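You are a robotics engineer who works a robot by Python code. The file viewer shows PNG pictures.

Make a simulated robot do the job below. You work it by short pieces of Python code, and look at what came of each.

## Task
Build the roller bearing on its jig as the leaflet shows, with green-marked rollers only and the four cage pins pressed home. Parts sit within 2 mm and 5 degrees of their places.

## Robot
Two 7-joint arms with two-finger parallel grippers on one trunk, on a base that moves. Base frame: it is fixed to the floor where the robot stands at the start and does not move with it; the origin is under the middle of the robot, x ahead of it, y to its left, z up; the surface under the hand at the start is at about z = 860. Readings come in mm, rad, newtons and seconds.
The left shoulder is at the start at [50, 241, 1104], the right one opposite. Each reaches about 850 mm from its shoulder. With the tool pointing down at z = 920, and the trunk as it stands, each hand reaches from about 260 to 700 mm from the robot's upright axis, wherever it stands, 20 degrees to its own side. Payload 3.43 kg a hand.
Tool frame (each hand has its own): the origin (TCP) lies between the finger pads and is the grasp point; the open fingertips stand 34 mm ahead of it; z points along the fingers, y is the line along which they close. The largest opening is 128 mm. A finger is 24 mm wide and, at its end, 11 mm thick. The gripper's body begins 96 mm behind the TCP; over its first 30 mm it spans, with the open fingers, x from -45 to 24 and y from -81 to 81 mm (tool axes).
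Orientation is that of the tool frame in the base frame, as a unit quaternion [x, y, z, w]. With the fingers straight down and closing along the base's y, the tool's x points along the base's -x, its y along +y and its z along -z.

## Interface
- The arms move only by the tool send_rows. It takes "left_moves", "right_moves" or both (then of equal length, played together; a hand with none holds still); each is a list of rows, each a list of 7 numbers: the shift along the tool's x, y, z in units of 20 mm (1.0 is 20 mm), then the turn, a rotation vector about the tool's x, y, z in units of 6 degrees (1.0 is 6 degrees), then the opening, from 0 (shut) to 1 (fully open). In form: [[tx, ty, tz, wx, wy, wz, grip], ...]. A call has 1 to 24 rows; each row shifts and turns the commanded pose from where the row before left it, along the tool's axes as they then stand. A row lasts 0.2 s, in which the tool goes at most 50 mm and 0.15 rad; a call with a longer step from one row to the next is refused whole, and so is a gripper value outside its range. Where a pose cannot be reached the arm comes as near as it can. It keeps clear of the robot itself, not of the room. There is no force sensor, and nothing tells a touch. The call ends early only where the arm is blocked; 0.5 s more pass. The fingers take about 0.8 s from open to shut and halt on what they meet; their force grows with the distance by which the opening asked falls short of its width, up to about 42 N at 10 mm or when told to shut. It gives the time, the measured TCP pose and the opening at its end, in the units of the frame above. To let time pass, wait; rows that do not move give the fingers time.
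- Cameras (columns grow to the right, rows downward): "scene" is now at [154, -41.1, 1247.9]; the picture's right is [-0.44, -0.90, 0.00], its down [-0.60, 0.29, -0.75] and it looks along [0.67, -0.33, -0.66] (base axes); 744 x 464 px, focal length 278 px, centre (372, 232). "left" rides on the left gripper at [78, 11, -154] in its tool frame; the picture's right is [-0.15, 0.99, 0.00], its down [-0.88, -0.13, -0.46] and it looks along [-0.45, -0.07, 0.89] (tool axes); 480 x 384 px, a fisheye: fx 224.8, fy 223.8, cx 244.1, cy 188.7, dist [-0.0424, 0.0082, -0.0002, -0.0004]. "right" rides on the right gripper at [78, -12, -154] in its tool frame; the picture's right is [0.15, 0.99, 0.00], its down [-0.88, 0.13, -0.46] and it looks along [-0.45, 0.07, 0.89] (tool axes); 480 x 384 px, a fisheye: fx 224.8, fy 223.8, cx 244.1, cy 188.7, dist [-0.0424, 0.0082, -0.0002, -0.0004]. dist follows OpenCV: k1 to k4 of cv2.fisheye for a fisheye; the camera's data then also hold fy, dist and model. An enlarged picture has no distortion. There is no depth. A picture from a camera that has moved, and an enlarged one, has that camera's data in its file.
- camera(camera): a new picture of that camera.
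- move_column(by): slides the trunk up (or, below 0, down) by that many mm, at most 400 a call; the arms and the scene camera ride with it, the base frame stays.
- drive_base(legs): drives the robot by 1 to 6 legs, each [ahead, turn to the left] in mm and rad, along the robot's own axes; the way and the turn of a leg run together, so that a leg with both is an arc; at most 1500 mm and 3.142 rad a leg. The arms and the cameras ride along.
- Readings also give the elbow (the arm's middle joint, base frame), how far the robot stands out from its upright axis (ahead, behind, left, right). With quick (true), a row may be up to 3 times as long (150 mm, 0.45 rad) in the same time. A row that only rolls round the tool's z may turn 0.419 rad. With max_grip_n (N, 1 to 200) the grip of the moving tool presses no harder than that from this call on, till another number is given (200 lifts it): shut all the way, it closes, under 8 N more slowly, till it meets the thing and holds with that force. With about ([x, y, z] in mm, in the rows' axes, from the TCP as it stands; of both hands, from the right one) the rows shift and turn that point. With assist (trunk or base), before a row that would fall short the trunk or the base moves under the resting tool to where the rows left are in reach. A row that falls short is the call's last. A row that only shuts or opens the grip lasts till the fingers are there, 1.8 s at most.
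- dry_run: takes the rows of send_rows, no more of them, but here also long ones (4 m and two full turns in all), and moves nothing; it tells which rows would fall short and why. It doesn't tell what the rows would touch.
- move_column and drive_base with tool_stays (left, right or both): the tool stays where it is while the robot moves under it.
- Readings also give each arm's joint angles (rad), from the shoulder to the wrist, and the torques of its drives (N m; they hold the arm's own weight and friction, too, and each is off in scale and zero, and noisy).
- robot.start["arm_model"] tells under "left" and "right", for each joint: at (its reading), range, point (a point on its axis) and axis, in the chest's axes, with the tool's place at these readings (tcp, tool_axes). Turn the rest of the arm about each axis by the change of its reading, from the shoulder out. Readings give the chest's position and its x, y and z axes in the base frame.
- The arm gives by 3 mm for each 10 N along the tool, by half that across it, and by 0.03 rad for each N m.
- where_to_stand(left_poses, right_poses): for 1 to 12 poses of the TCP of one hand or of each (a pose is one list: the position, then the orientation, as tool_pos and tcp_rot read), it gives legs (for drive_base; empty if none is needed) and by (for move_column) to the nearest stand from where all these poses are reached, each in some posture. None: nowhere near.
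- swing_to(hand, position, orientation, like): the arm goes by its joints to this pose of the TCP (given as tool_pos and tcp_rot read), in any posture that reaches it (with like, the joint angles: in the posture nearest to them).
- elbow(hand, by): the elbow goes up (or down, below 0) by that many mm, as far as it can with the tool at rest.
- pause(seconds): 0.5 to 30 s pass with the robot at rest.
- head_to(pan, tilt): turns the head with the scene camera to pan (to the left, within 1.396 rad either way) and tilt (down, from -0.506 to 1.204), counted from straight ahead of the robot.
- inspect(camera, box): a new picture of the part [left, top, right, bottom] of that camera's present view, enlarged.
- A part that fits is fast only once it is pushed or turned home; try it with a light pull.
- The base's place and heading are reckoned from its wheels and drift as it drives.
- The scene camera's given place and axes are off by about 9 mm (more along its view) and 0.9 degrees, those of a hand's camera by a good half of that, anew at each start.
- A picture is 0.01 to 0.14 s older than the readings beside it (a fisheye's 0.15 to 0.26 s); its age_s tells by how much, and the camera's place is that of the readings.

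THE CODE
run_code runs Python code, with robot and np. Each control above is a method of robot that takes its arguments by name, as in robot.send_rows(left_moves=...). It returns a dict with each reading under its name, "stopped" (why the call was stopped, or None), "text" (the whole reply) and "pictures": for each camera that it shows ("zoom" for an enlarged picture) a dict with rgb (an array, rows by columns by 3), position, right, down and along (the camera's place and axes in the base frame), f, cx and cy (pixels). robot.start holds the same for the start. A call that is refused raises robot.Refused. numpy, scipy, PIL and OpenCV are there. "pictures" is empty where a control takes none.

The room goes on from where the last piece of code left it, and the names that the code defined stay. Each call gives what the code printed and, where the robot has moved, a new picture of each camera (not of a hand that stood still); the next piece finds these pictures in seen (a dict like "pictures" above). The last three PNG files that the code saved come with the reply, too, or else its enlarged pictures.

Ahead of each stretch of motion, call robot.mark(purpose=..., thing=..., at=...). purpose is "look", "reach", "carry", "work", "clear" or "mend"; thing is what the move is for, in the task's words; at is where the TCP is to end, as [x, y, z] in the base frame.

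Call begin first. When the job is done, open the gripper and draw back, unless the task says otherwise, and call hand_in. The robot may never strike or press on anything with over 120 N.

Request:
begin()

```text
The code runs in /workdir/runs/start0.
clock: 0.0
left_tool_pos: [372.8, -1.7, 1179.3]
left_tcp_rot: [0.0, 1.0, 0.0, -0.001]
left_opening: 128.1
left_joint angles: [2.176, 0.12, -1.328, 1.297, 2.115, -1.99, 1.37]
left_joint torques: [11.33, 1.4, 4.57, -2.82, 0.04, 0.05, -0.02]
left_elbow: [302.6, 258.5, 1284.2]
right_tool_pos: [282.9, -421.2, 1177.3]
right_tcp_rot: [-0.001, 1.0, 0.0, 0.0]
right_opening: 127.8
right_joint angles: [0.23, 2.133, 0.367, 1.721, 2.278, -2.011, 0.356]
right_joint torques: [2.99, 9.25, 4.34, -3.62, 0.03, -0.08, 0.04]
right_elbow: [28.6, -500.3, 1278.3]
trunk travel left (down, up): [-275.0, 126.0]
robot x, y, heading: [1.1, -0.0, 0.006]
stands out: [418.0, 280.0, 325.0, 570.0]
chest position: [-0.2, -0.2, 1104.4]
chest axes: [[1.0, 0.0, 0.0], [0.0, 1.0, 0.0], [0.0, 0.0, 1.0]]
head pan, tilt: [-0.456, 0.726]
at 0 s; pictures: scene, right, left
```

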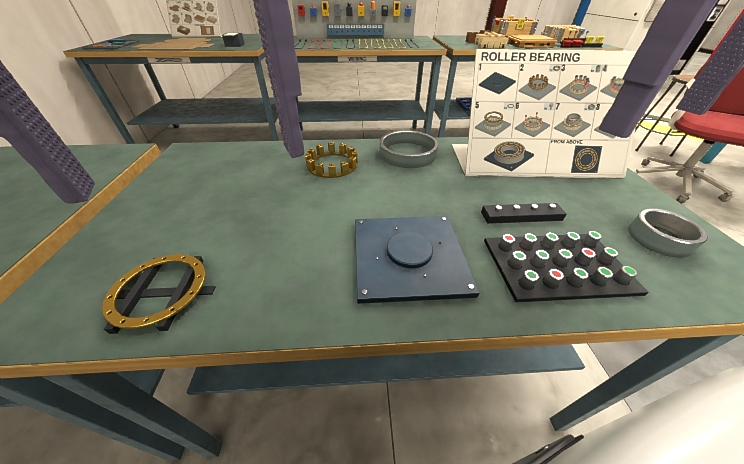

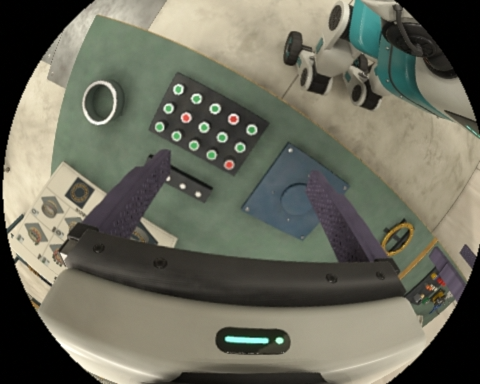

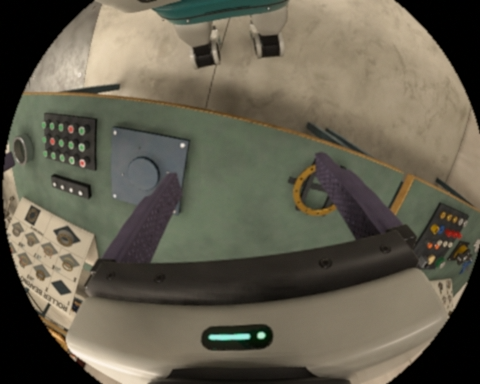

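```python
r=robot.inspect(camera="scene", box=[460,40,640,185])
print(r['text'])
print(robot.start.keys())
print(robot.start['arm_model'])
for k,v in robot.start['pictures'].items():
    print(k,{a:b for a,b in v.items() if a!='rgb'})
z=r['pictures']['zoom'];print({a:b for a,b in z.items() if a!='rgb'}, z['rgb'].shape)
```

```text
3.20 times; it has an f, cx and cy of its own
dict_keys(['stopped', 'text', 'clock', 'left_tool_pos', 'left_tcp_rot', 'left_opening', 'left_joint angles', 'left_joint torques', 'left_elbow', 'right_tool_pos', 'right_tcp_rot', 'right_opening', 'right_joint angles', 'right_joint torques', 'right_elbow', 'trunk travel left (down, up)', 'robot x, y, heading', 'stands out', 'chest position', 'chest axes', 'head pan, tilt', 'pictures', 'arm_model'])
{'left': {'at': [2.17695, 0.11973, -1.32872, 1.29608, 2.11482, -1.98968, 1.37061], 'range': [[-1.15192, 2.96706], [-0.40143, 2.56563], [-2.56563, 2.56563], [0.03491, 2.51327], [-2.86234, 2.86234], [-2.00713, 2.00713], [-3.00197, 3.00197]], 'point': [[50.0, 176.7, 0.0], [50.0, 241.1, 0.0], [125.9, 252.3, 52.6], [302.1, 258.9, 180.6], [335.5, 180.5, 229.1], [372.5, -2.2, 312.0], [372.5, -2.2, 257.0]], 'axis': [[0.0, -1.0, 0.0], [-0.5697, 0.0, 0.8218], [-0.816, -0.1194, -0.5656], [0.5766, -0.238, -0.7816], [-0.1816, 0.8954, -0.4066], [-0.98, -0.1989, -0.0003], [-0.0003, -0.0003, 1.0]], 'slides': [False, False, False, False, False, False, False], 'tcp': [372.6, -2.1, 76.0], 'tool_axes': [[-1.0, 0.0, -0.0003], [0.0, 1.0, 0.0003], [0.0003, 0.0003, -1.0]]}, 'right': {'at': [0.23003, 2.13209, 0.36634, 1.72055, 2.27835, -2.0101, 0.35517], 'range': [[-1.15192, 2.96706], [-0.40143, 2.56563], [-2.56563, 2.56563], [0.03491, 2.51327], [-2.86234, 2.86234], [-2.00713, 2.00713], [-3.00197, 3.00197]], 'point': [[50.0, -176.8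, 0.0], [50.0, -241.2, 0.0], [38.7, -319.9, 48.2], [29.2, -499.8, 170.8], [110.7, -485.7, 223.4], [283.8, -421.5, 310.1], [283.8, -421.5, 255.1]], 'axis': [[0.0, -1.0, 0.0], [-0.9736, 0.0, -0.2281], [-0.1214, -0.8466, 0.5182], [-0.5291, 0.4969, 0.6879], [0.8486, 0.3149, 0.4252], [0.3479, -0.9375, 0.0], [-0.0001, 0.0, -1.0]], 'slides': [False, False, False, False, False, False, False], 'tcp': [283.8, -421.5, 74.1], 'tool_axes': [[-1.0, -0.0001, 0.0001], [-0.0001, 1.0, 0.0], [-0.0001, 0.0, -1.0]]}}
scene {'position': array([ 154. ,  -41.1, 1247.9]), 'right': array([-0.4405, -0.8977,  0.    ]), 'down': array([-0.5956,  0.2923, -0.7482]), 'along': array([ 0.6717, -0.3296, -0.6634]), 'f': 278.3, 'cx': 372.0, 'cy': 232.0, 'age_s': 0.125}
right {'position': array([ 205.5, -433.4, 1332.2]), 'right': array([-1.458e-01,  9.893e-01, -1.000e-04]), 'down': array([0.8802, 0.1297, 0.4566]), 'along': array([ 0.4518,  0.0665, -0.8897]), 'f': 224.8, 'cx': 244.1, 'cy': 188.7, 'fy': 223.8, 'dist': array([-0.0424,  0.0082, -0.0002, -0.0004]), 'model': 'fisheye', 'age_s': 0.166}
left {'position': array([ 294.5,    9.3, 1334.2]), 'right': array([ 1.479e-01,  9.890e-01, -1.000e-04]), 'down': array([ 0.8804, -0.1317,  0.4555]), 'along': array([ 0.4505, -0.0675, -0.8902]), 'f': 224.8, 'cx': 244.1, 'cy': 188.7, 'fy': 223.8, 'dist': array([-0.0424,  0.0082, -0.0002, -0.0004]), 'model': 'fisheye', 'age_s': 0.236}
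{'position': array([ 154. ,  -41.1, 1247.9]), 'right': array([-0.4405, -0.8977,  0.    ]), 'down': array([-0.5956,  0.2923, -0.7482]), 'along': array([ 0.6717, -0.3296, -0.6634]), 'f': 890.4, 'cx': -197.6, 'cy': 614.4, 'age_s': 0.125} (464, 744, 3)
at 0 s; pictures: 002_zoom.png
```

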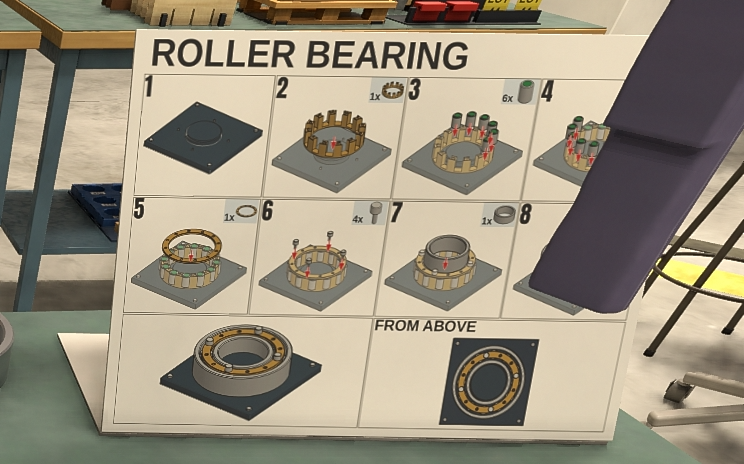

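```python
from PIL import Image
def zoom(cam,box,name=None):
    r=robot.inspect(camera=cam, box=box)
    z=r['pictures']['zoom']
    if name: Image.fromarray(z['rgb']).save(name+'.png')
    return z
a=zoom('scene',[470,58,560,104],'a');b=zoom('scene',[540,58,630,104],'b');c=zoom('scene',[470,98,560,144],'c')
```

```text
at 0 s; pictures: a.png, b.png, c.png
```

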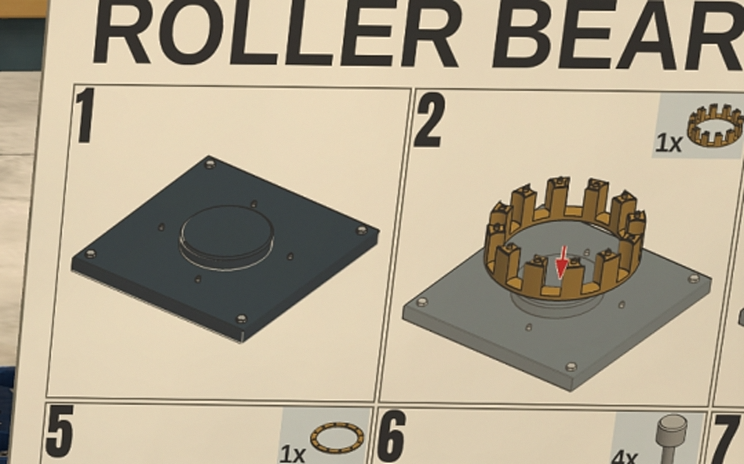

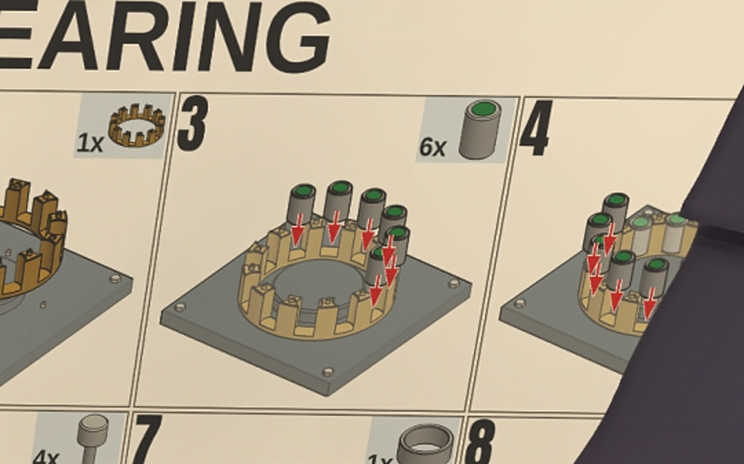

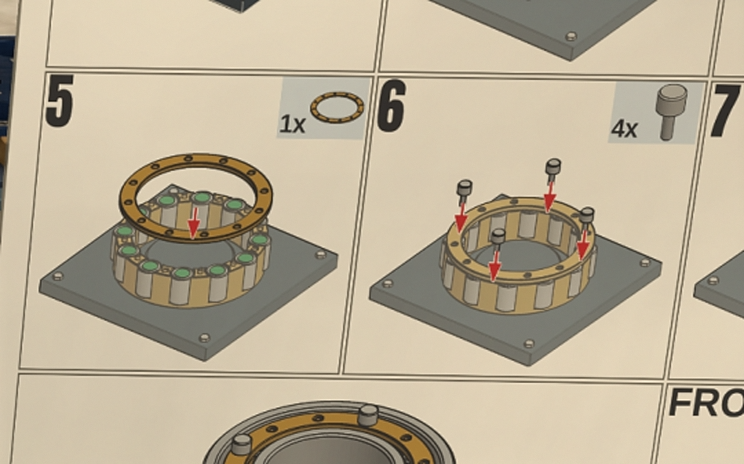

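```python
a=zoom('scene',[540,98,630,144],'a');b=zoom('scene',[470,135,550,180],'b');c=zoom('scene',[550,135,630,180],'c')
```

```text
at 0 s; pictures: a.png, b.png, c.png
```

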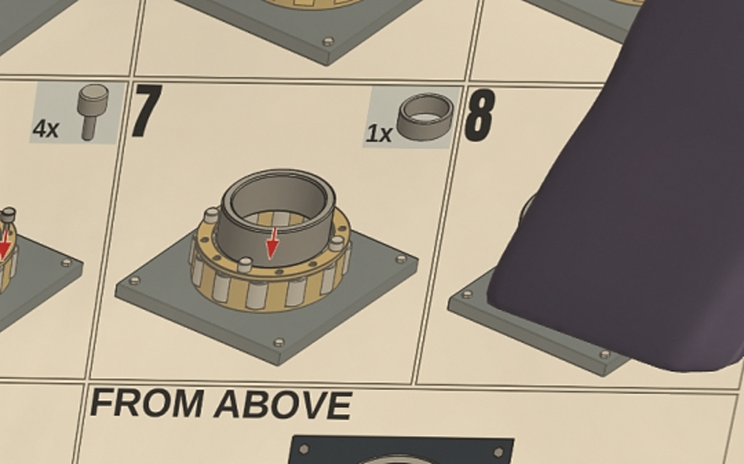

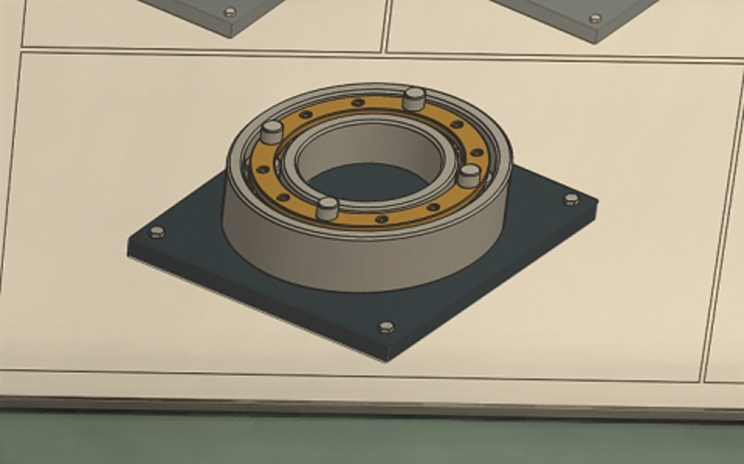

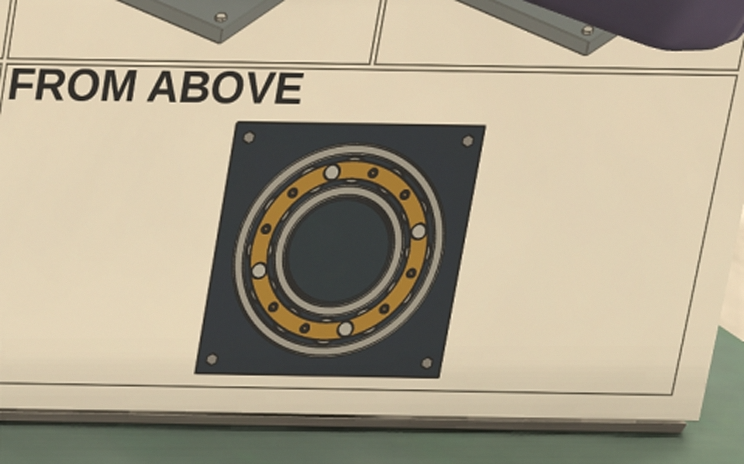

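```python
jig0=zoom('scene',[340,200,500,310],'a');tray0=zoom('scene',[470,190,670,315],'b');cage0=zoom('scene',[290,120,450,200],'c')
```

```text
at 0 s; pictures: a.png, b.png, c.png
```

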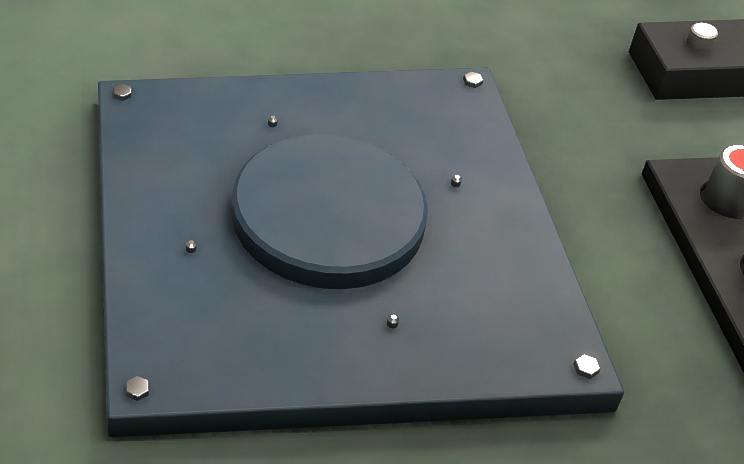

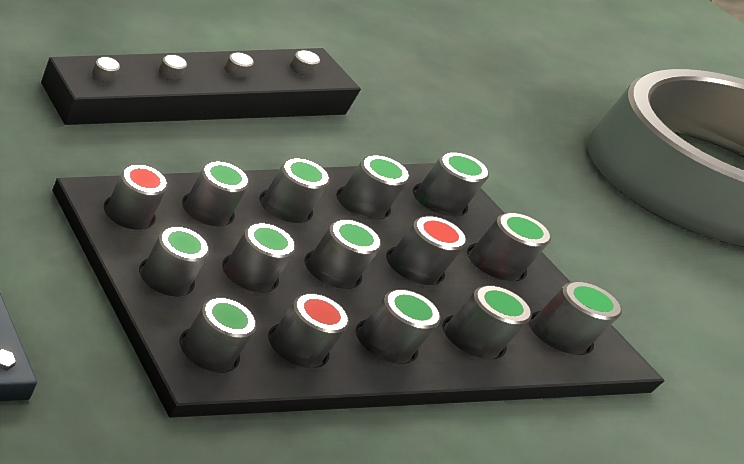

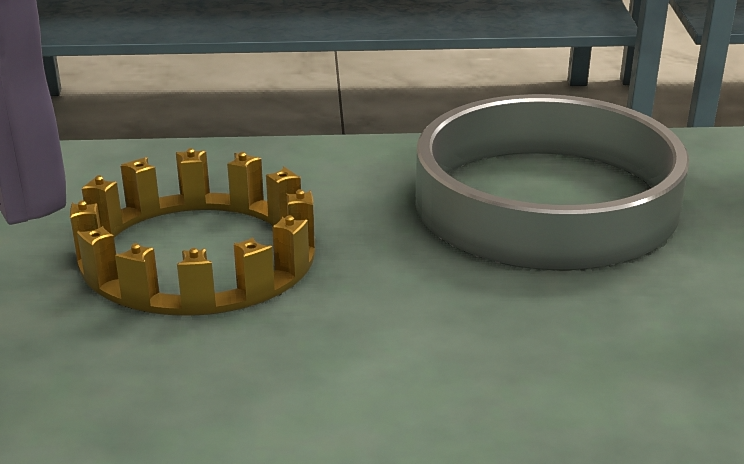

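```python
cage1=zoom('scene',[295,135,370,185],'a');lid0=zoom('scene',[90,245,225,345],'b');inner0=zoom('scene',[615,195,725,265],'c')
```

```text
at 0 s; pictures: a.png, b.png, c.png
```

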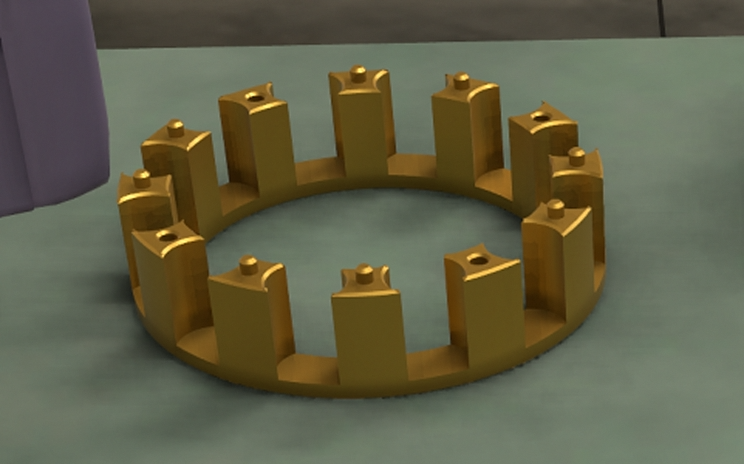

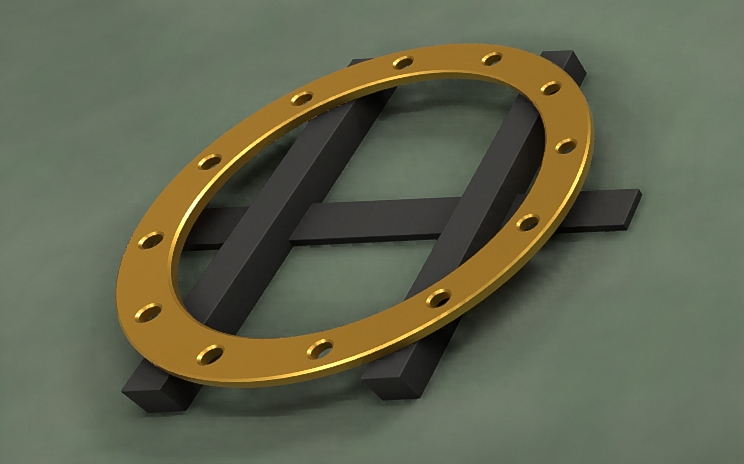

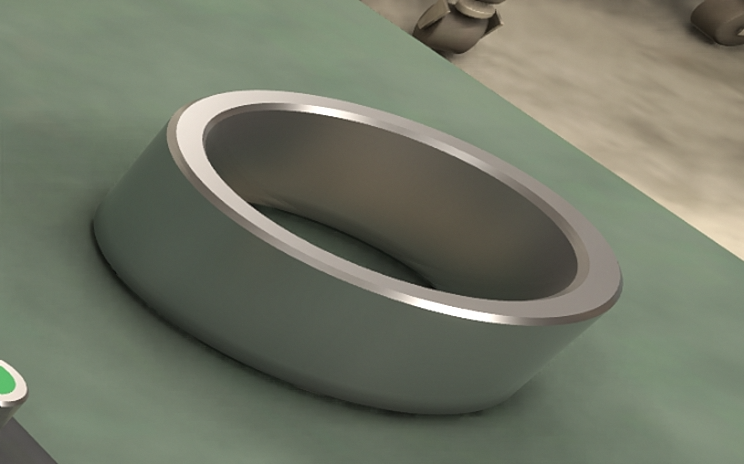

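```python
jigL=zoom('left',[95,115,205,220],'a');jigR=zoom('right',[235,135,355,245],'b');trayR=zoom('right',[140,65,275,210],'c')
for z in (jigL,jigR,trayR): print({a:b for a,b in z.items() if a!='rgb'}, z['rgb'].shape)
```

```text
{'position': array([ 294.5,    9.3, 1334.2]), 'right': array([ 1.479e-01,  9.890e-01, -1.000e-04]), 'down': array([ 0.8804, -0.1317,  0.4555]), 'along': array([ 0.4505, -0.0675, -0.8902]), 'f': 717.2, 'cx': 606.4, 'cy': 329.3, 'age_s': 0.236} (480, 480, 3)
{'position': array([ 205.5, -433.4, 1332.2]), 'right': array([-1.458e-01,  9.893e-01, -1.000e-04]), 'down': array([0.8802, 0.1297, 0.4566]), 'along': array([ 0.4518,  0.0665, -0.8897]), 'f': 798.4, 'cx': 33.0, 'cy': 234.3, 'age_s': 0.166} (480, 480, 3)
{'position': array([ 205.5, -433.4, 1332.2]), 'right': array([-1.458e-01,  9.893e-01, -1.000e-04]), 'down': array([0.8802, 0.1297, 0.4566]), 'along': array([ 0.4518,  0.0665, -0.8897]), 'f': 600.9, 'cx': 367.5, 'cy': 417.2, 'age_s': 0.166} (480, 480, 3)
at 0 s; pictures: a.png, b.png, c.png
```

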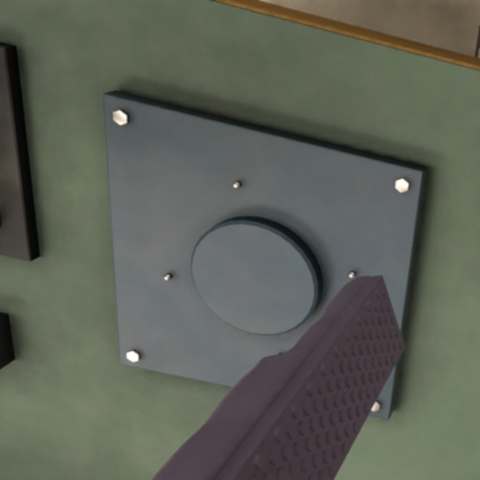

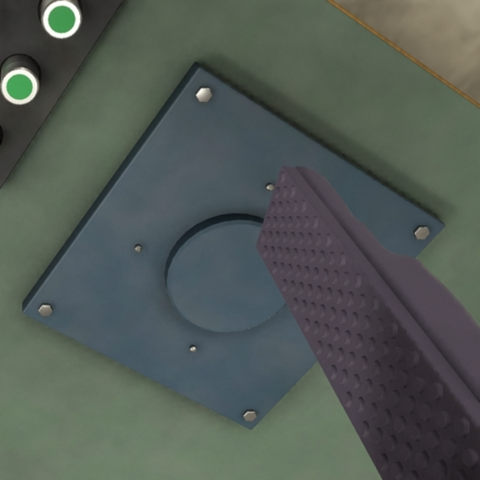

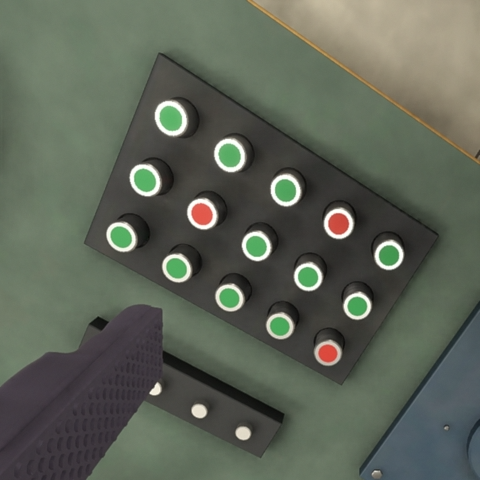

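```python
import cv2
from scipy.spatial.transform import Rotation as Rot
from scipy.optimize import least_squares
np.set_printoptions(precision=2,suppress=True,linewidth=160)
def ray(p,u,v):
    if p.get('model')=='fisheye':
        K=np.array([[p['f'],0,p['cx']],[0,p['fy'],p['cy']],[0,0,1]])
        x,y=cv2.fisheye.undistortPoints(np.array([[[u,v]]],float),K,np.array(p['dist'])).ravel()
    else:
        x=(u-p['cx'])/p['f'];y=(v-p['cy'])/p['f']
    d=x*np.array(p['right'])+y*np.array(p['down'])+np.array(p['along'])
    return np.array(p['position'],float),d/np.linalg.norm(d)
def onz(p,u,v,z):
    o,d=ray(p,u,v);return o+d*(z-o[2])/d[2]
def tri(obs):
    A=np.zeros((3,3));b=np.zeros(3);rs=[]
    for p,u,v in obs:
        o,d=ray(p,u,v);M=np.eye(3)-np.outer(d,d);A+=M;b+=M@o;rs.append((o,M))
    X=np.linalg.solve(A,b)
    return X,[round(float(np.linalg.norm(M@(X-o))),1) for o,M in rs]
def proj(p,X):
    X=np.atleast_2d(X)-p['position']
    c=np.stack([X@p['right'],X@p['down'],X@p['along']],1)
    if p.get('model')=='fisheye':
        r=np.hypot(c[:,0],c[:,1]);th=np.arctan2(r,c[:,2]);k=p['dist']
        td=th*(1+k[0]*th**2+k[1]*th**4+k[2]*th**6+k[3]*th**8)
        return np.stack([p['cx']+p['f']*td*c[:,0]/r,p['cy']+p['fy']*td*c[:,1]/r],1)
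    return np.stack([p['cx']+p['f']*c[:,0]/c[:,2],p['cy']+p['f']*c[:,1]/c[:,2]],1)
J={'FL':[(jig0,122,91),(jigL,376,406),(jigR,250,415)],'FR':[(jig0,473,78),(jigL,133,356),(jigR,45,310)],
'NL':[(jig0,137,386),(jigL,402,185),(jigR,421,232)],'NR':[(jig0,587,364),(jigL,120,117),(jigR,204,94)],
'pf':[(jig0,272,120),(jigR,193,348)],'pr':[(jig0,456,180),(jigL,168,277),(jigR,138,247)],'pl':[(jig0,191,245),(jigL,352,274)],'pn':[(jig0,392,320),(jigL,237,184),(jigR,269,187)]}
for k,o in J.items():
    print(k,*tri(o), [onz(p,u,v,875)[:2] for p,u,v in o])
T0=[(145,178),(226,175),(306,172),(386,168),(464,164),(185,242),(270,238),(356,235),(441,231),(524,227),(230,316),(322,311),(413,306),(504,302),(594,298)]
TR=[(328,353),(280,326),(230,298),(177,268),(121,236),(357,306),(308,276),(256,245),(201,214),(144,179),(388,255),(338,223),(285,190),(230,154),(170,118)]
for a,b in zip(T0,TR): print(*tri([(tray0,*a),(trayR,*b)]))
for a,b in zip([(108,65),(174,62),(241,60)],[(244,433),(199,411),(154,388)]): print('pin',*tri([(tray0,*a),(trayR,*b)]))
```

```text
FL [ 570.1  -216.6   869.49] [6.4, 4.9, 4.0] [array([ 571.8 , -219.66]), array([ 565.8 , -208.61]), array([ 560.96, -221.34])]
FR [ 500.14 -381.12  870.7 ] [5.7, 4.2, 3.5] [array([ 502.91, -383.58]), array([ 497.31, -372.08]), array([ 493.44, -382.8 ])]
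NL [ 404.73 -148.04  869.87] [5.3, 4.4, 2.8] [array([ 406.05, -150.81]), array([ 402.64, -141.7 ]), array([ 399.66, -152.79])]
NR [ 334.93 -311.08  871.82] [5.0, 4.1, 3.2] [array([ 337.75, -313.79]), array([ 334.64, -303.97]), array([ 330.83, -312.92])]
pf [ 513.3  -274.88  875.85] [4.0, 4.0] [array([ 519.49, -275.92]), array([ 509.27, -276.38])]
pr [ 443.19 -328.27  870.72] [5.5, 4.1, 3.8] [array([ 445.68, -330.71]), array([ 441.65, -320.14]), array([ 436.9 , -330.47])]
pl [ 457.29 -196.    879.98] [4.5, 4.5] [array([ 463.  , -203.09]), array([ 458.35, -193.26])]
pn [ 387.79 -255.26  870.68] [5.2, 4.4, 2.8] [array([ 389.93, -257.63]), array([ 386.09, -247.88]), array([ 383.32, -258.23])]
[ 380.37 -438.49  894.36] [3.3, 3.3]
[ 364.09 -477.22  894.16] [3.4, 3.4]
[ 347.93 -515.86  893.94] [3.5, 3.5]
[ 331.54 -554.87  894.16] [3.9, 3.9]
[ 315.36 -594.31  893.75] [4.8, 4.8]
[ 339.71 -421.41  894.4 ] [3.2, 3.2]
[ 323.35 -459.92  894.15] [3.8, 3.8]
[ 306.87 -499.05  893.65] [4.0, 4.0]
[ 291.11 -538.57  893.29] [3.8, 3.8]
[ 274.56 -577.46  893.1 ] [4.7, 4.7]
[ 299.19 -404.53  893.61] [3.1, 3.1]
[ 282.7  -442.91  894.11] [3.5, 3.5]
[ 266.57 -481.59  894.29] [3.8, 3.8]
[ 249.7  -519.75  894.74] [4.2, 4.2]
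[ 233.76 -559.61  893.87] [4.2, 4.2]
pin [ 464.83 -500.38  888.05] [3.4, 3.4]
pin [ 450.48 -538.58  886.97] [3.8, 3.8]
pin [ 434.51 -575.18  887.23] [3.8, 3.8]
at 0 s; pictures: none, as the robot has not moved
```

```python
S0=robot.start['pictures']['scene'];R0=robot.start['pictures']['right'];L0=robot.start['pictures']['left']
def fitc(P):
    P=np.array(P)[:,:2];A=np.c_[2*P,np.ones(len(P))];s=np.linalg.lstsq(A,(P**2).sum(1),rcond=None)[0]
    r=np.sqrt(s[2]+s[0]**2+s[1]**2);return s[:2],r,np.linalg.norm(P-s[:2],axis=1)-r
tops=[(359,80),(461,87),(542,117),(576,163),(556,215),(479,261),(364,280),(248,272),(168,237),(142,186),(176,134),(255,97)]
for z in (885,890,895):
    P=[onz(cage1,u,v,z) for u,v in tops];c,r,e=fitc(P);print('cage',z,c,r,np.degrees([np.arctan2(p[1]-c[1],p[0]-c[0]) for p in P]))
print('cage base',fitc([onz(cage1,u,v,860) for u,v in [(131,300),(200,365),(370,399),(500,378),(590,320),(607,280)]]))
holes=[(402,62),(491,59),(550,88),(565,146),(527,222),(439,298),(320,349),(209,355),(147,313),(150,240),(209,161),(301,98)]
for z in (875,880):
    P=[onz(lid0,u,v,z) for u,v in holes];c,r,e=fitc(P);print('lid',z,c,r,np.degrees([np.arctan2(p[1]-c[1],p[0]-c[0]) for p in P]))
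for z in (890,895,900):
    print('outer',z,fitc([onz(cage0,u,v,z) for u,v in [(416,155),(550,94),(688,160),(550,215),(460,197),(640,205)]]))
    print('inner',z,fitc([onz(inner0,u,v,z) for u,v in [(167,125),(260,89),(440,135),(623,280),(540,325),(330,278)]]))
print('outer base',fitc([onz(cage0,u,v,860) for u,v in [(416,205),(460,250),(560,269),(640,255),(680,220)]]))
print('inner base',fitc([onz(inner0,u,v,860) for u,v in [(93,230),(140,295),(270,372),(430,415),(500,400)]]))
print('table edge',[onz(S0,u,v,860) for u,v in [(0,367),(370,346),(740,325),(165,143),(450,138),(640,180)]])
print('leaflet',[onz(S0,u,v,860) for u,v in [(466,175),(626,177),(452,144)]])
```

```text
cage 885 [ 877.87 -265.82] 68.06377141000071 [ -19.36  -48.49  -79.16 -109.59 -139.94 -170.22  160.84  131.42  101.88   70.82   39.43   10.08]
cage 890 [ 867.9  -262.72] 67.12599555701108 [ -19.36  -48.49  -79.16 -109.59 -139.94 -170.22  160.84  131.42  101.88   70.82   39.43   10.08]
cage 895 [ 857.93 -259.63] 66.18821970401524 [ -19.36  -48.49  -79.16 -109.59 -139.94 -170.22  160.84  131.42  101.88   70.82   39.43   10.08]
cage base (array([ 858.73, -260.93]), np.float64(73.16346260860306), array([ 1.58, -2.48,  0.12,  1.64, -0.04, -0.9 ]))
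lid 875 [567.79 154.62] 65.86434436787185 [  -7.08  -37.11  -67.3   -97.76 -127.78 -157.23  173.34  143.31  113.08   82.45   51.96   22.39]
lid 880 [562.24 151.99] 64.98120754341433 [  -7.08  -37.11  -67.3   -97.76 -127.78 -157.23  173.34  143.31  113.08   82.45   51.96   22.39]
outer 890 (array([ 837.3, -499.7]), np.float64(91.69854225755381), array([-3.21,  2.37, -2.87,  1.68,  1.13,  0.73]))
inner 890 (array([ 271.97, -764.04]), np.float64(54.31510199532886), array([-1.49,  1.43, -0.42, -0.28, -0.08,  0.8 ]))
outer 895 (array([ 827.76, -493.3 ]), np.float64(90.41747852106589), array([-3.16,  2.34, -2.83,  1.66,  1.12,  0.72]))
inner 895 (array([ 270.32, -753.94]), np.float64(53.556299229263146), array([-1.47,  1.41, -0.41, -0.28, -0.08,  0.79]))
outer 900 (array([ 818.21, -486.89]), np.float64(89.13641478458275), array([-3.12,  2.31, -2.79,  1.63,  1.1 ,  0.71]))
inner 900 (array([ 268.67, -743.84]), np.float64(52.79749646319438), array([-1.44,  1.39, -0.41, -0.27, -0.08,  0.77]))
outer base (array([ 822.5 , -490.94]), np.float64(86.65795293774923), array([-0.22,  0.28,  0.2 , -0.61,  0.35]))
inner base (array([ 269.8 , -753.55]), np.float64(52.79112483340303), array([ 0.41, -0.41, -0.48,  1.19, -0.73]))
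table edge [array([521.21, 341.43, 860.  ]), array([ 326.33, -122.45,  860.  ]), array([ 107.37, -643.68,  860.  ]), array([1242.19,  182.64,  860.  ]), array([ 861.84, -683.31,  860.  ]), array([ 419.8 , -966.17,  860.  ])]
leaflet [array([ 644.35, -567.78,  860.  ]), array([ 445.47, -949.04,  860.  ]), array([ 820.54, -659.17,  860.  ])]
at 0 s; pictures: none, as the robot has not moved
```

```python
bR=zoom('right',[270,0,480,160],'a');bL=zoom('left',[130,0,350,130],'b');fS=zoom('scene',[0,50,340,230],'c')
for z in (150,200,250,300):
    P=[onz(S0,u,v,z) for u,v in [(190,390),(583,362)]]
    U=np.array([np.cos(np.radians(-22.7)),np.sin(np.radians(-22.7)),0]);V=np.array([-U[1],U[0],0])
    print(z,[(round(p@U),round(p@V)) for p in P])
P=[onz(S0,u,v,0) for u,v in [(213,457),(560,430)]];print([(round(p@U),round(p@V)) for p in P])
```

```text
150 [(572, 658), (583, -827)]
200 [(553, 629), (564, -789)]
250 [(534, 600), (544, -750)]
300 [(515, 571), (525, -711)]
[(400, 570), (403, -699)]
at 0 s; pictures: a.png, b.png, c.png
```

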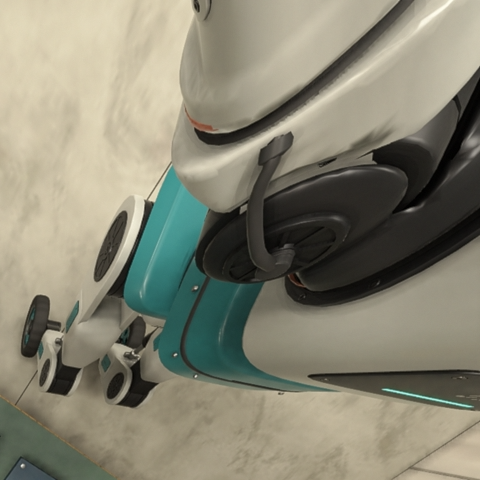

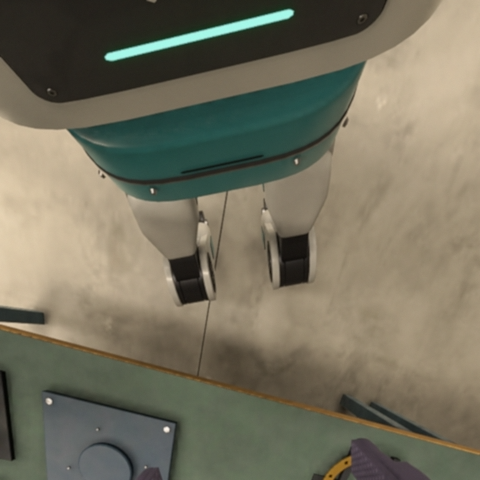

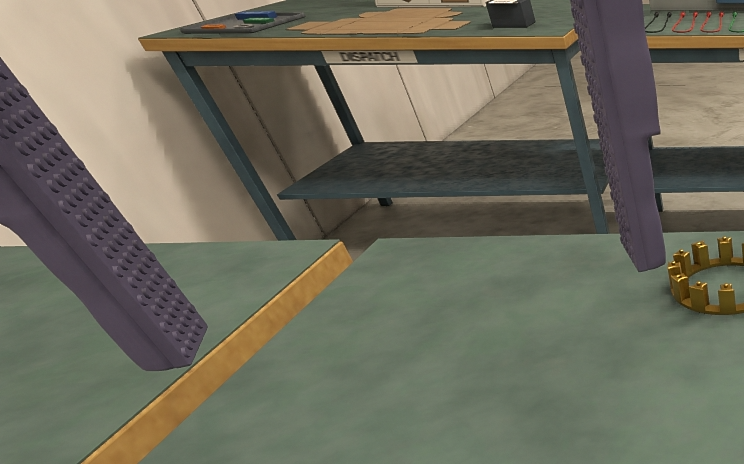

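```python
print('screws',tri([(bL,152,190),(bR,175,355)]),tri([(bL,297,160),(bR,196,378)]))
print('knee',tri([(bL,195,303),(bR,55,393)]),tri([(bL,293,285),(bR,122,405)]))
print('led',tri([(bL,108,57),(bR,385,391)]),tri([(bL,290,14),(bR,472,408)]))
print('fingertip L-right finger',tri([(fS,640,271),(jigL,403,345)]),tri([(fS,621,236),(jigL,382,278)]))
def Rdown(yaw,pitch=0):
    # tool down; yaw (deg) = heading of the tool's -x in base; pitch>0 leans fingers forward (along -x)
    R0_=np.array([[-1,0,0],[0,1,0],[0,0,-1.]])
    return Rot.from_euler('z',yaw,degrees=True).as_matrix()@Rot.from_euler('y',-pitch,degrees=True).as_matrix()@R0_
def pose7(p,R): return list(map(float,p))+list(map(float,Rot.from_matrix(R).as_quat()))
print(Rdown(0,30))
r=robot.where_to_stand(left_poses=[pose7([565,215,905],Rdown(0)),pose7([858,-195,915],Rdown(-8)),pose7([461,-199,930],Rdown(-8))],
  right_poses=[pose7([823-0.386*80,-491-0.92*80,920],Rdown(-22.7)),pose7([270,-753,920],Rdown(-40)),pose7([452,-264,930],Rdown(-22.7)),pose7([299,-404,920],Rdown(-22.7))])
print(r['text'])
```

```text
screws (array([111.22, -88.24, 837.12]), [6.0, 6.0]) (array([ 88.76, 106.09, 688.91]), [23.8, 23.8])
knee (array([ 187.94, -132.08,  372.99]), [3.6, 3.6]) (array([187.42, 138.4 , 354.94]), [0.8, 0.8])
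led (array([ 151.94,  -47.71, 1084.27]), [1.3, 1.3]) (array([ 152.33,   50.35, 1084.15]), [1.5, 1.5])
fingertip L-right finger (array([ 394.69,  -75.94, 1129.71]), [3.5, 3.5]) (array([ 359.84,  -65.34, 1159.74]), [4.8, 4.8])
[[-0.87  0.    0.5 ]
 [ 0.    1.    0.  ]
 [-0.5   0.   -0.87]]
legs: None
by: None
at 0 s; pictures: scene
```

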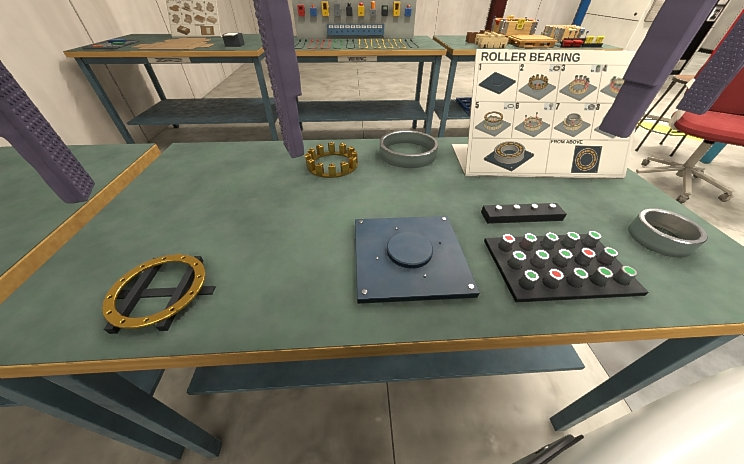

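```python
AM=robot.start['arm_model']
def fk(hand,q,full=False):
    m=AM[hand];R=np.eye(3);t=np.zeros(3);pts=[];axs=[]
    for i in range(7):
        a=np.array(m['axis'][i]);a/=np.linalg.norm(a);p=np.array(m['point'][i])
        pts.append(R@p+t);axs.append(R@a)
        Ri=Rot.from_rotvec(a*(q[i]-m['at'][i])).as_matrix()
        t=t+R@(p-Ri@p);R=R@Ri
    P=R@np.array(m['tcp'])+t;Rt=R@np.array(m['tool_axes']).T
    return (P,Rt,np.array(pts),np.array(axs)) if full else (P,Rt)
def ik(hand,P,R,q0=None,n=60):
    m=AM[hand];q=np.array(m['at'] if q0 is None else q0,float);lo,hi=np.array(m['range']).T
    for it in range(n):
        p,r,pts,axs=fk(hand,q,True)
        e=np.r_[(P-p)/300,Rot.from_matrix(R@r.T).as_rotvec()]
        Jm=np.r_[np.cross(axs,p-pts).T/300,axs.T]
        if np.linalg.norm(e)>0.3:e*=0.3/np.linalg.norm(e)
        Ji=Jm.T@np.linalg.inv(Jm@Jm.T+1e-3*np.eye(6))
        g=-((q-(lo+hi)/2)/((hi-lo)/2))**7*0.2
        q=np.clip(q+Ji@e+((np.eye(7)-Ji@Jm)@g if it<n-10 else 0),lo,hi)
    p,r,pts,axs=fk(hand,q,True)
    return q,np.linalg.norm(P-p),np.min(np.minimum(q-lo,hi-q)),pts[3]
ST=robot.start
def curpose(hand,r=None):
    r=r or ST
    return np.array(r[hand+'_tool_pos'],float),Rot.from_quat(r[hand+'_tcp_rot']).as_matrix()
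def rowto(P0,R0_,P1,R1,g):
    return list(map(float,R0_.T@(P1-P0)/20))+list(map(float,np.degrees(Rot.from_matrix(R0_.T@R1).as_rotvec())/6))+[float(g)]
def dry(hand,poses):
    P,R=curpose(hand);rows=[]
    for P1,R1 in poses:
        P1=np.array(P1,float);rows.append(rowto(P,R,P1,R1,0.3));P,R=P1,R1
    return robot.dry_run(**{hand+'_moves':rows})['text']
for d in (0,100,160):
    print('--- forward',d)
    for nm,P,yaw in [('cage',(794,-248,915),79),('cage',(794,-248,915),-101),('outer',(747,-462,920),69),('inner',(266,-705,920),5),('roller near',(299,-404,915),0),('jig near',(388,-255,925),82),('jig far',(517,-273,925),82),('lid',(501,161,910),83)]:
        q,e,mg,el=ik('right',np.array(P)-[d,0,1104],Rdown(yaw));print(nm,yaw,q,round(e,1),round(mg,2),el)
print(dry('right',[((794-160,-248,1000),Rdown(79)),((794-160,-248,915),Rdown(79))]))
print(dry('right',[((388-160,-255,1000),Rdown(0)),((388-160,-255,915),Rdown(0))]))
```

```text
--- forward 0
cage 79 [-1.15  2.57  1.19  0.03  2.08 -1.56 -1.45] 381.8 0.0 [ 299.76 -394.42  103.07]
cage -101 [-1.15  2.57  1.17  0.11  2.09 -1.54  1.74] 362.1 0.0 [ 299.85 -394.57  102.63]
outer 69 [-1.15  2.57  0.85  0.15  2.46 -1.5  -1.58] 194.5 0.0 [ 300.34 -397.4    97.01]
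inner 5 [ 0.64  1.87 -0.83  1.27  1.85 -1.49 -0.6 ] 0.0 0.52 [  14.28 -541.67   70.13]
roller near 0 [ 0.49  1.82 -0.44  2.24  1.78 -1.48  0.55] 0.0 0.27 [  33.65 -543.41   69.87]
jig near 82 [-0.71  2.27  0.72  2.08  1.98 -1.23 -0.52] 0.0 0.29 [ 198.5  -468.95  150.19]
jig far 82 [-0.98  2.47  0.83  1.51  2.07 -1.29 -0.83] 0.0 0.09 [ 266.42 -422.13  130.03]
lid 83 [-1.15  2.57  1.22  1.38  2.02 -1.23 -0.06] 322.8 0.0 [ 299.65 -394.26  103.56]
--- forward 100
cage 79 [-1.15  2.57  0.97  0.5   2.19 -1.47 -1.19] 219.9 0.0 [ 300.31 -396.2    99.  ]
cage -101 [-1.15  2.57  0.96  0.5   2.2  -1.47  1.95] 219.9 0.0 [ 300.31 -396.25   98.9 ]
outer 69 [-1.15  2.57  0.91  0.16  2.2  -1.59 -1.51] 166.6 0.0 [ 300.34 -396.75   98.05]
inner 5 [ 0.94  2.12 -1.21  1.46  1.91 -1.42 -0.71] 0.0 0.45 [ -63.99 -515.41   91.08]
roller near 0 [ 0.94  2.19 -0.93  2.51  1.86 -1.35  0.41] 1.3 0.0 [ -78.31 -502.44  108.47]
jig near 82 [-0.45  2.12  0.58  2.45  1.95 -1.24 -0.34] 0.0 0.07 [ 138.94 -500.22  146.56]
jig far 82 [-0.74  2.29  0.71  1.96  2.   -1.24 -0.63] 0.0 0.28 [ 205.28 -466.5   146.99]
lid 83 [-1.15  2.57  1.3   1.65  1.95 -1.21  0.2 ] 276.6 0.0 [ 299.29 -393.85  105.03]
--- forward 160
cage 79 [-1.15  2.57  0.96  0.85  2.13 -1.41 -1.03] 115.5 0.0 [ 300.31 -396.27   98.88]
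cage -101 [-1.15  2.57  0.96  0.85  2.14 -1.41  2.11] 115.4 0.0 [ 300.32 -396.31   98.81]
outer 69 [-1.15  2.5   0.68  0.74  2.26 -1.42 -1.3 ] 10.7 0.0 [ 289.92 -416.83   89.85]
inner 5 [ 1.11  2.24 -1.34  1.52  1.86 -1.45 -0.8 ] 0.0 0.32 [-107.41 -495.63   83.47]
roller near 0 [ 1.35  2.39 -1.21  2.51  1.83 -1.53  0.27] 38.7 0.0 [-157.48 -466.13   53.25]
jig near 82 [-0.2   2.01  0.44  2.51  1.97 -1.29 -0.27] 51.4 0.0 [  95.54 -517.65  134.09]
jig far 82 [-0.59  2.18  0.62  2.19  1.96 -1.24 -0.52] 0.0 0.32 [ 167.49 -488.28  147.06]
lid 83 [-1.15  2.57  1.33  1.8   1.92 -1.19  0.36] 257.1 0.0 [ 299.08 -393.69  105.77]
right hand would fall short: row 1, 2 (row 1: joint 1, 2 at its end (1 is at the shoulder); short by 77.0 mm and 0.244 rad; another posture of the arm reaches the last pose; with assist the robot looks for a place from which the rows are in reach)
right hand would fall short: row 1, 2 (row 1: joint 4 at its end (1 is at the shoulder); short by 6.0 mm and 0.0 rad; the last pose is in reach with the trunk moved by -100.0 mm; with assist the robot looks for a place from which the rows are in reach)
at 0 s; pictures: scene
```

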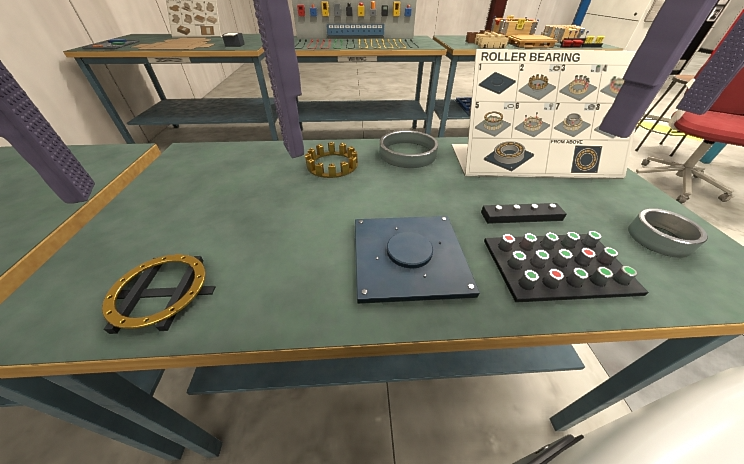

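```python
qB=np.array([1.0,0.8,-1.2,1.6,1.6,-1.7,0.3])
for h in (0,120):
  for d in (0,80,170):
    print('--- trunk',h,'forward',d)
    for nm,P,yaw in [('cage',(794,-248,915),79),('outer',(747,-462,920),69),('inner',(266,-705,920),5),('roller near',(299,-404,915),0),('jig near',(388,-255,925),82),('jig far',(517,-273,925),82),('jig far hi',(517,-273,1000),82),('lid',(501,161,910),83)]:
        q,e,mg,el=ik('right',np.array(P)-[d,0,1104+h],Rdown(yaw),qB);print(nm,yaw,q,round(e,1),round(mg,2),el)
```

```text
--- trunk 0 forward 0
cage 79 [ 1.64 -0.05 -1.5   0.03  1.47 -1.61 -1.47] 133.5 0.0 [ 357.79 -206.29   22.96]
outer 69 [ 1.89 -0.4  -1.36  0.03  1.42 -1.4  -2.77] 525.8 0.0 [ 312.38 -102.06   90.96]
inner 5 [ 0.78  1.84 -0.89  1.27  1.78 -1.54 -0.59] 0.0 0.46 [  11.97 -544.31   56.19]
roller near 0 [ 0.96  1.7  -0.83  2.24  1.71 -1.63  0.58] 0.0 0.27 [  37.4  -550.52   25.34]
jig near 82 [ 1.81  1.05 -1.66  2.08  1.73 -1.62 -0.41] 0.0 0.39 [ 215.92 -500.85   39.16]
jig far 82 [ 1.78  0.8  -1.7   1.51  1.71 -1.6  -0.73] 0.0 0.41 [ 274.82 -450.7    45.22]
jig far hi 82 [ 1.99  0.76 -1.8   1.43  1.86 -1.68 -0.77] 0.0 0.33 [ 269.73 -439.65   93.89]
lid 83 [ 1.66 -0.4  -1.57  0.46  1.64 -1.63 -0.49] 57.1 0.0 [ 326.34 -101.65   25.35]
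--- trunk 0 forward 80
cage 79 [ 1.59  0.49 -1.46  0.98  1.49 -1.67 -0.9 ] 103.0 0.34 [ 332.65 -369.7     8.56]
outer 69 [ 1.67  0.3  -1.28  0.3   1.19 -1.62 -1.58] 104.9 0.26 [ 349.3  -315.88   36.33]
inner 5 [ 0.93  2.07 -1.17  1.43  1.88 -1.44 -0.68] 0.0 0.5 [ -50.81 -522.66   84.24]
roller near 0 [ 0.95  2.08 -0.91  2.47  1.83 -1.41  0.46] 0.0 0.04 [ -55.3  -519.01   90.62]
jig near 82 [ 1.78  1.21 -1.56  2.38  1.77 -1.66 -0.25] 0.0 0.14 [ 176.47 -523.63   26.81]
jig far 82 [ 1.81  1.   -1.68  1.88  1.72 -1.62 -0.55] 0.0 0.39 [ 230.38 -490.75   40.79]
jig far hi 82 [ 2.07  0.95 -1.79  1.8   1.89 -1.69 -0.59] 0.0 0.32 [ 224.85 -481.74   89.7 ]
lid 83 [ 1.72 -0.31 -1.63  1.04  1.75 -1.56 -0.1 ] 0.0 0.09 [ 335.76 -127.28   42.89]
--- trunk 0 forward 170
cage 79 [ 1.67  0.41 -1.62  0.81  1.65 -1.63 -0.98] 0.0 0.38 [ 340.7  -346.82   28.57]
outer 69 [ 1.69  0.81 -1.61  0.83  1.6  -1.66 -1.17] 0.0 0.35 [ 277.77 -450.84   25.49]
inner 5 [ 1.1   2.27 -1.36  1.52  1.88 -1.43 -0.82] 0.0 0.3 [-112.31 -491.18   87.42]
roller near 0 [ 1.41  2.44 -1.24  2.51  1.83 -1.57  0.24] 42.3 0.0 [-169.91 -456.53   41.82]
jig near 82 [ 1.63  1.38 -1.29  2.51  1.88 -1.71 -0.1 ] 46.6 0.0 [ 127.29 -541.87    9.96]
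jig far 82 [ 1.78  1.19 -1.59  2.23  1.74 -1.66 -0.38] 0.0 0.28 [ 180.76 -521.66   26.92]
jig far hi 82 [ 2.12  1.14 -1.72  2.15  1.95 -1.74 -0.41] 0.0 0.27 [ 177.72 -514.53   73.89]
lid 83 [ 1.78 -0.27 -1.63  1.4   1.79 -1.5   0.21] 0.0 0.13 [ 337.2  -139.04   59.63]
--- trunk 120 forward 0
cage 79 [ 1.46 -0.06 -1.48  0.18  1.5  -1.4  -1.57] 171.8 0.15 [ 356.29 -201.75  -33.27]
outer 69 [ 2.82 -0.4  -1.66  0.03 -0.07  2.01 -2.68] 1051.4 0.0 [ 138.27 -101.73  263.13]
inner 5 [ 0.86  1.75 -1.27  1.26  1.81 -1.23 -0.6 ] 0.0 0.78 [  26.98 -549.73   27.55]
roller near 0 [ 0.83  1.65 -1.14  2.22  1.43 -1.3   0.61] 0.0 0.29 [  50.83 -551.63   10.6 ]
jig near 82 [ 1.34  1.05 -1.52  2.08  1.4  -1.5  -0.4 ] 0.0 0.44 [ 216.5  -500.64  -38.07]
jig far 82 [ 1.41  0.81 -1.54  1.51  1.47 -1.48 -0.73] 0.0 0.52 [ 276.37 -450.99  -34.97]
jig far hi 82 [ 1.64  0.82 -1.64  1.53  1.62 -1.56 -0.72] 0.0 0.45 [ 276.45 -453.27   14.94]
lid 83 [ 1.39 -0.4  -1.54  0.42  1.4  -1.48 -0.51] 73.2 0.0 [ 323.15 -101.66  -48.97]
--- trunk 120 forward 80
cage 79 [ 1.48 -0.37 -1.5   0.03  1.55 -1.43 -1.85] 279.3 0.0 [ 330.58 -110.34  -25.13]
outer 69 [ 1.31  0.62 -1.13  0.64  1.14 -1.59 -1.26] 67.6 0.42 [ 305.78 -407.48  -58.37]
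inner 5 [ 0.95  1.95 -1.5   1.42  1.89 -1.12 -0.68] 0.0 0.61 [ -28.62 -536.12   57.64]
roller near 0 [ 0.74  1.93 -1.23  2.45  1.39 -1.08  0.61] 0.0 0.07 [  -7.47 -537.68   72.63]
jig near 82 [ 1.23  1.2  -1.46  2.37  1.34 -1.51 -0.26] 0.0 0.14 [ 173.65 -523.08  -41.63]
jig far 82 [ 1.37  1.   -1.52  1.87  1.43 -1.49 -0.55] 0.0 0.52 [ 231.38 -490.69  -36.51]
jig far hi 82 [ 1.64  1.01 -1.61  1.9   1.61 -1.57 -0.54] 0.0 0.44 [ 231.87 -492.75   11.06]
lid 83 [ 1.4  -0.32 -1.62  1.01  1.43 -1.49 -0.11] 0.0 0.08 [ 333.81 -125.34  -50.07]
--- trunk 120 forward 170
cage 79 [ 1.41  0.4  -1.47  0.79  1.44 -1.49 -0.99] 0.0 0.52 [ 339.92 -342.61  -46.24]
outer 69 [ 1.37  0.79 -1.4   0.82  1.45 -1.49 -1.18] 0.0 0.51 [ 277.78 -447.98  -42.86]
inner 5 [ 1.06  2.15 -1.69  1.51  1.92 -1.06 -0.83] 0.0 0.41 [ -85.62 -511.05   72.58]
roller near 0 [ 0.68  2.27 -1.49  2.51  1.25 -0.79  0.52] 54.1 0.0 [ -64.58 -491.42  144.01]
jig near 82 [ 1.01  1.38 -1.37  2.51  1.22 -1.51 -0.13] 56.7 0.0 [ 117.66 -542.04  -37.31]
jig far 82 [ 1.25  1.19 -1.45  2.23  1.37 -1.51 -0.39] 0.0 0.29 [ 178.76 -521.05  -39.82]
jig far hi 82 [ 1.57  1.2  -1.52  2.25  1.6  -1.61 -0.38] 0.0 0.26 [ 180.54 -523.05    0.32]
lid 83 [ 1.41 -0.27 -1.67  1.37  1.43 -1.48  0.21] 0.0 0.13 [ 338.81 -138.16  -49.47]
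at 0 s; pictures: none, as the robot has not moved
```

```python
import pickle
VIEWS=[]
full={k:v for k,v in robot.start['pictures'].items()}
def snapbox(cam,box,tag=None,name=None):
    z=zoom(cam,[int(round(b)) for b in box],name);z=dict(z);z['cam']=cam;z['tag']=tag;z['stand']=STAND;z['st']={k:v for k,v in ST.items() if k not in('pictures','text','arm_model')};VIEWS.append(z);z['id']=len(VIEWS)-1;return z
STAND=0
v=[snapbox('right',[145,68,230,153],'tray'),snapbox('right',[190,95,275,180],'tray'),snapbox('right',[238,135,352,245],'jig'),snapbox('left',[105,120,195,215],'jig'),
snapbox('left',[35,105,105,175],'tray'),snapbox('left',[275,150,365,225],'lid'),snapbox('right',[68,70,135,135],'inner'),snapbox('scene',[490,222,645,305],'tray'),snapbox('scene',[345,208,490,305],'jig')]
def montage(ims,name,cols=3,h=480):
    ims=[i['rgb'] if isinstance(i,dict) else i for i in ims]
    ims=[cv2.resize(np.ascontiguousarray(i),(int(i.shape[1]*h/i.shape[0]),h)) if i.shape[0]!=h else i for i in ims]
    rows=[np.hstack(ims[i:i+cols]) for i in range(0,len(ims),cols)];w=max(r.shape[1] for r in rows)
    Image.fromarray(np.vstack([np.pad(r,((0,0),(0,w-r.shape[1]),(0,0))) for r in rows])).save(name+'.png')
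montage([v[0],v[1],v[4],v[5],v[6],v[3]],'a')
f=[snapbox('right',[125,135,205,215],'finger'),snapbox('right',[290,155,370,235],'finger'),snapbox('left',[130,160,210,240],'finger'),snapbox('left',[295,140,375,220],'finger')]
montage(f,'b',2)
print([(z['id'],round(z['f'])) for z in VIEWS])
print([onz(bL,u,v,z) for u,v,z in [(72,130,900),(362,68,900),(102,175,837),(345,123,837),(220,190,780)]])
print(ST['right_tcp_rot'],ST['right_tool_pos'])
```

```text
[(0, 952), (1, 1142), (2, 844), (3, 892), (4, 560), (5, 1011), (6, 701), (7, 1336), (8, 1331), (9, 1107), (10, 1084), (11, 1134), (12, 1058)]
[array([  84.45, -142.84,  900.  ]), array([ 86.33, 145.81, 900.  ]), array([  95.39, -144.82,  837.  ]), array([ 94.99, 147.06, 837.  ]), array([110.97,  -7.64, 780.  ])]
[-0.001, 1.0, 0.0, 0.0] [282.9, -421.2, 1177.3]
at 0 s; pictures: a.png, b.png
```

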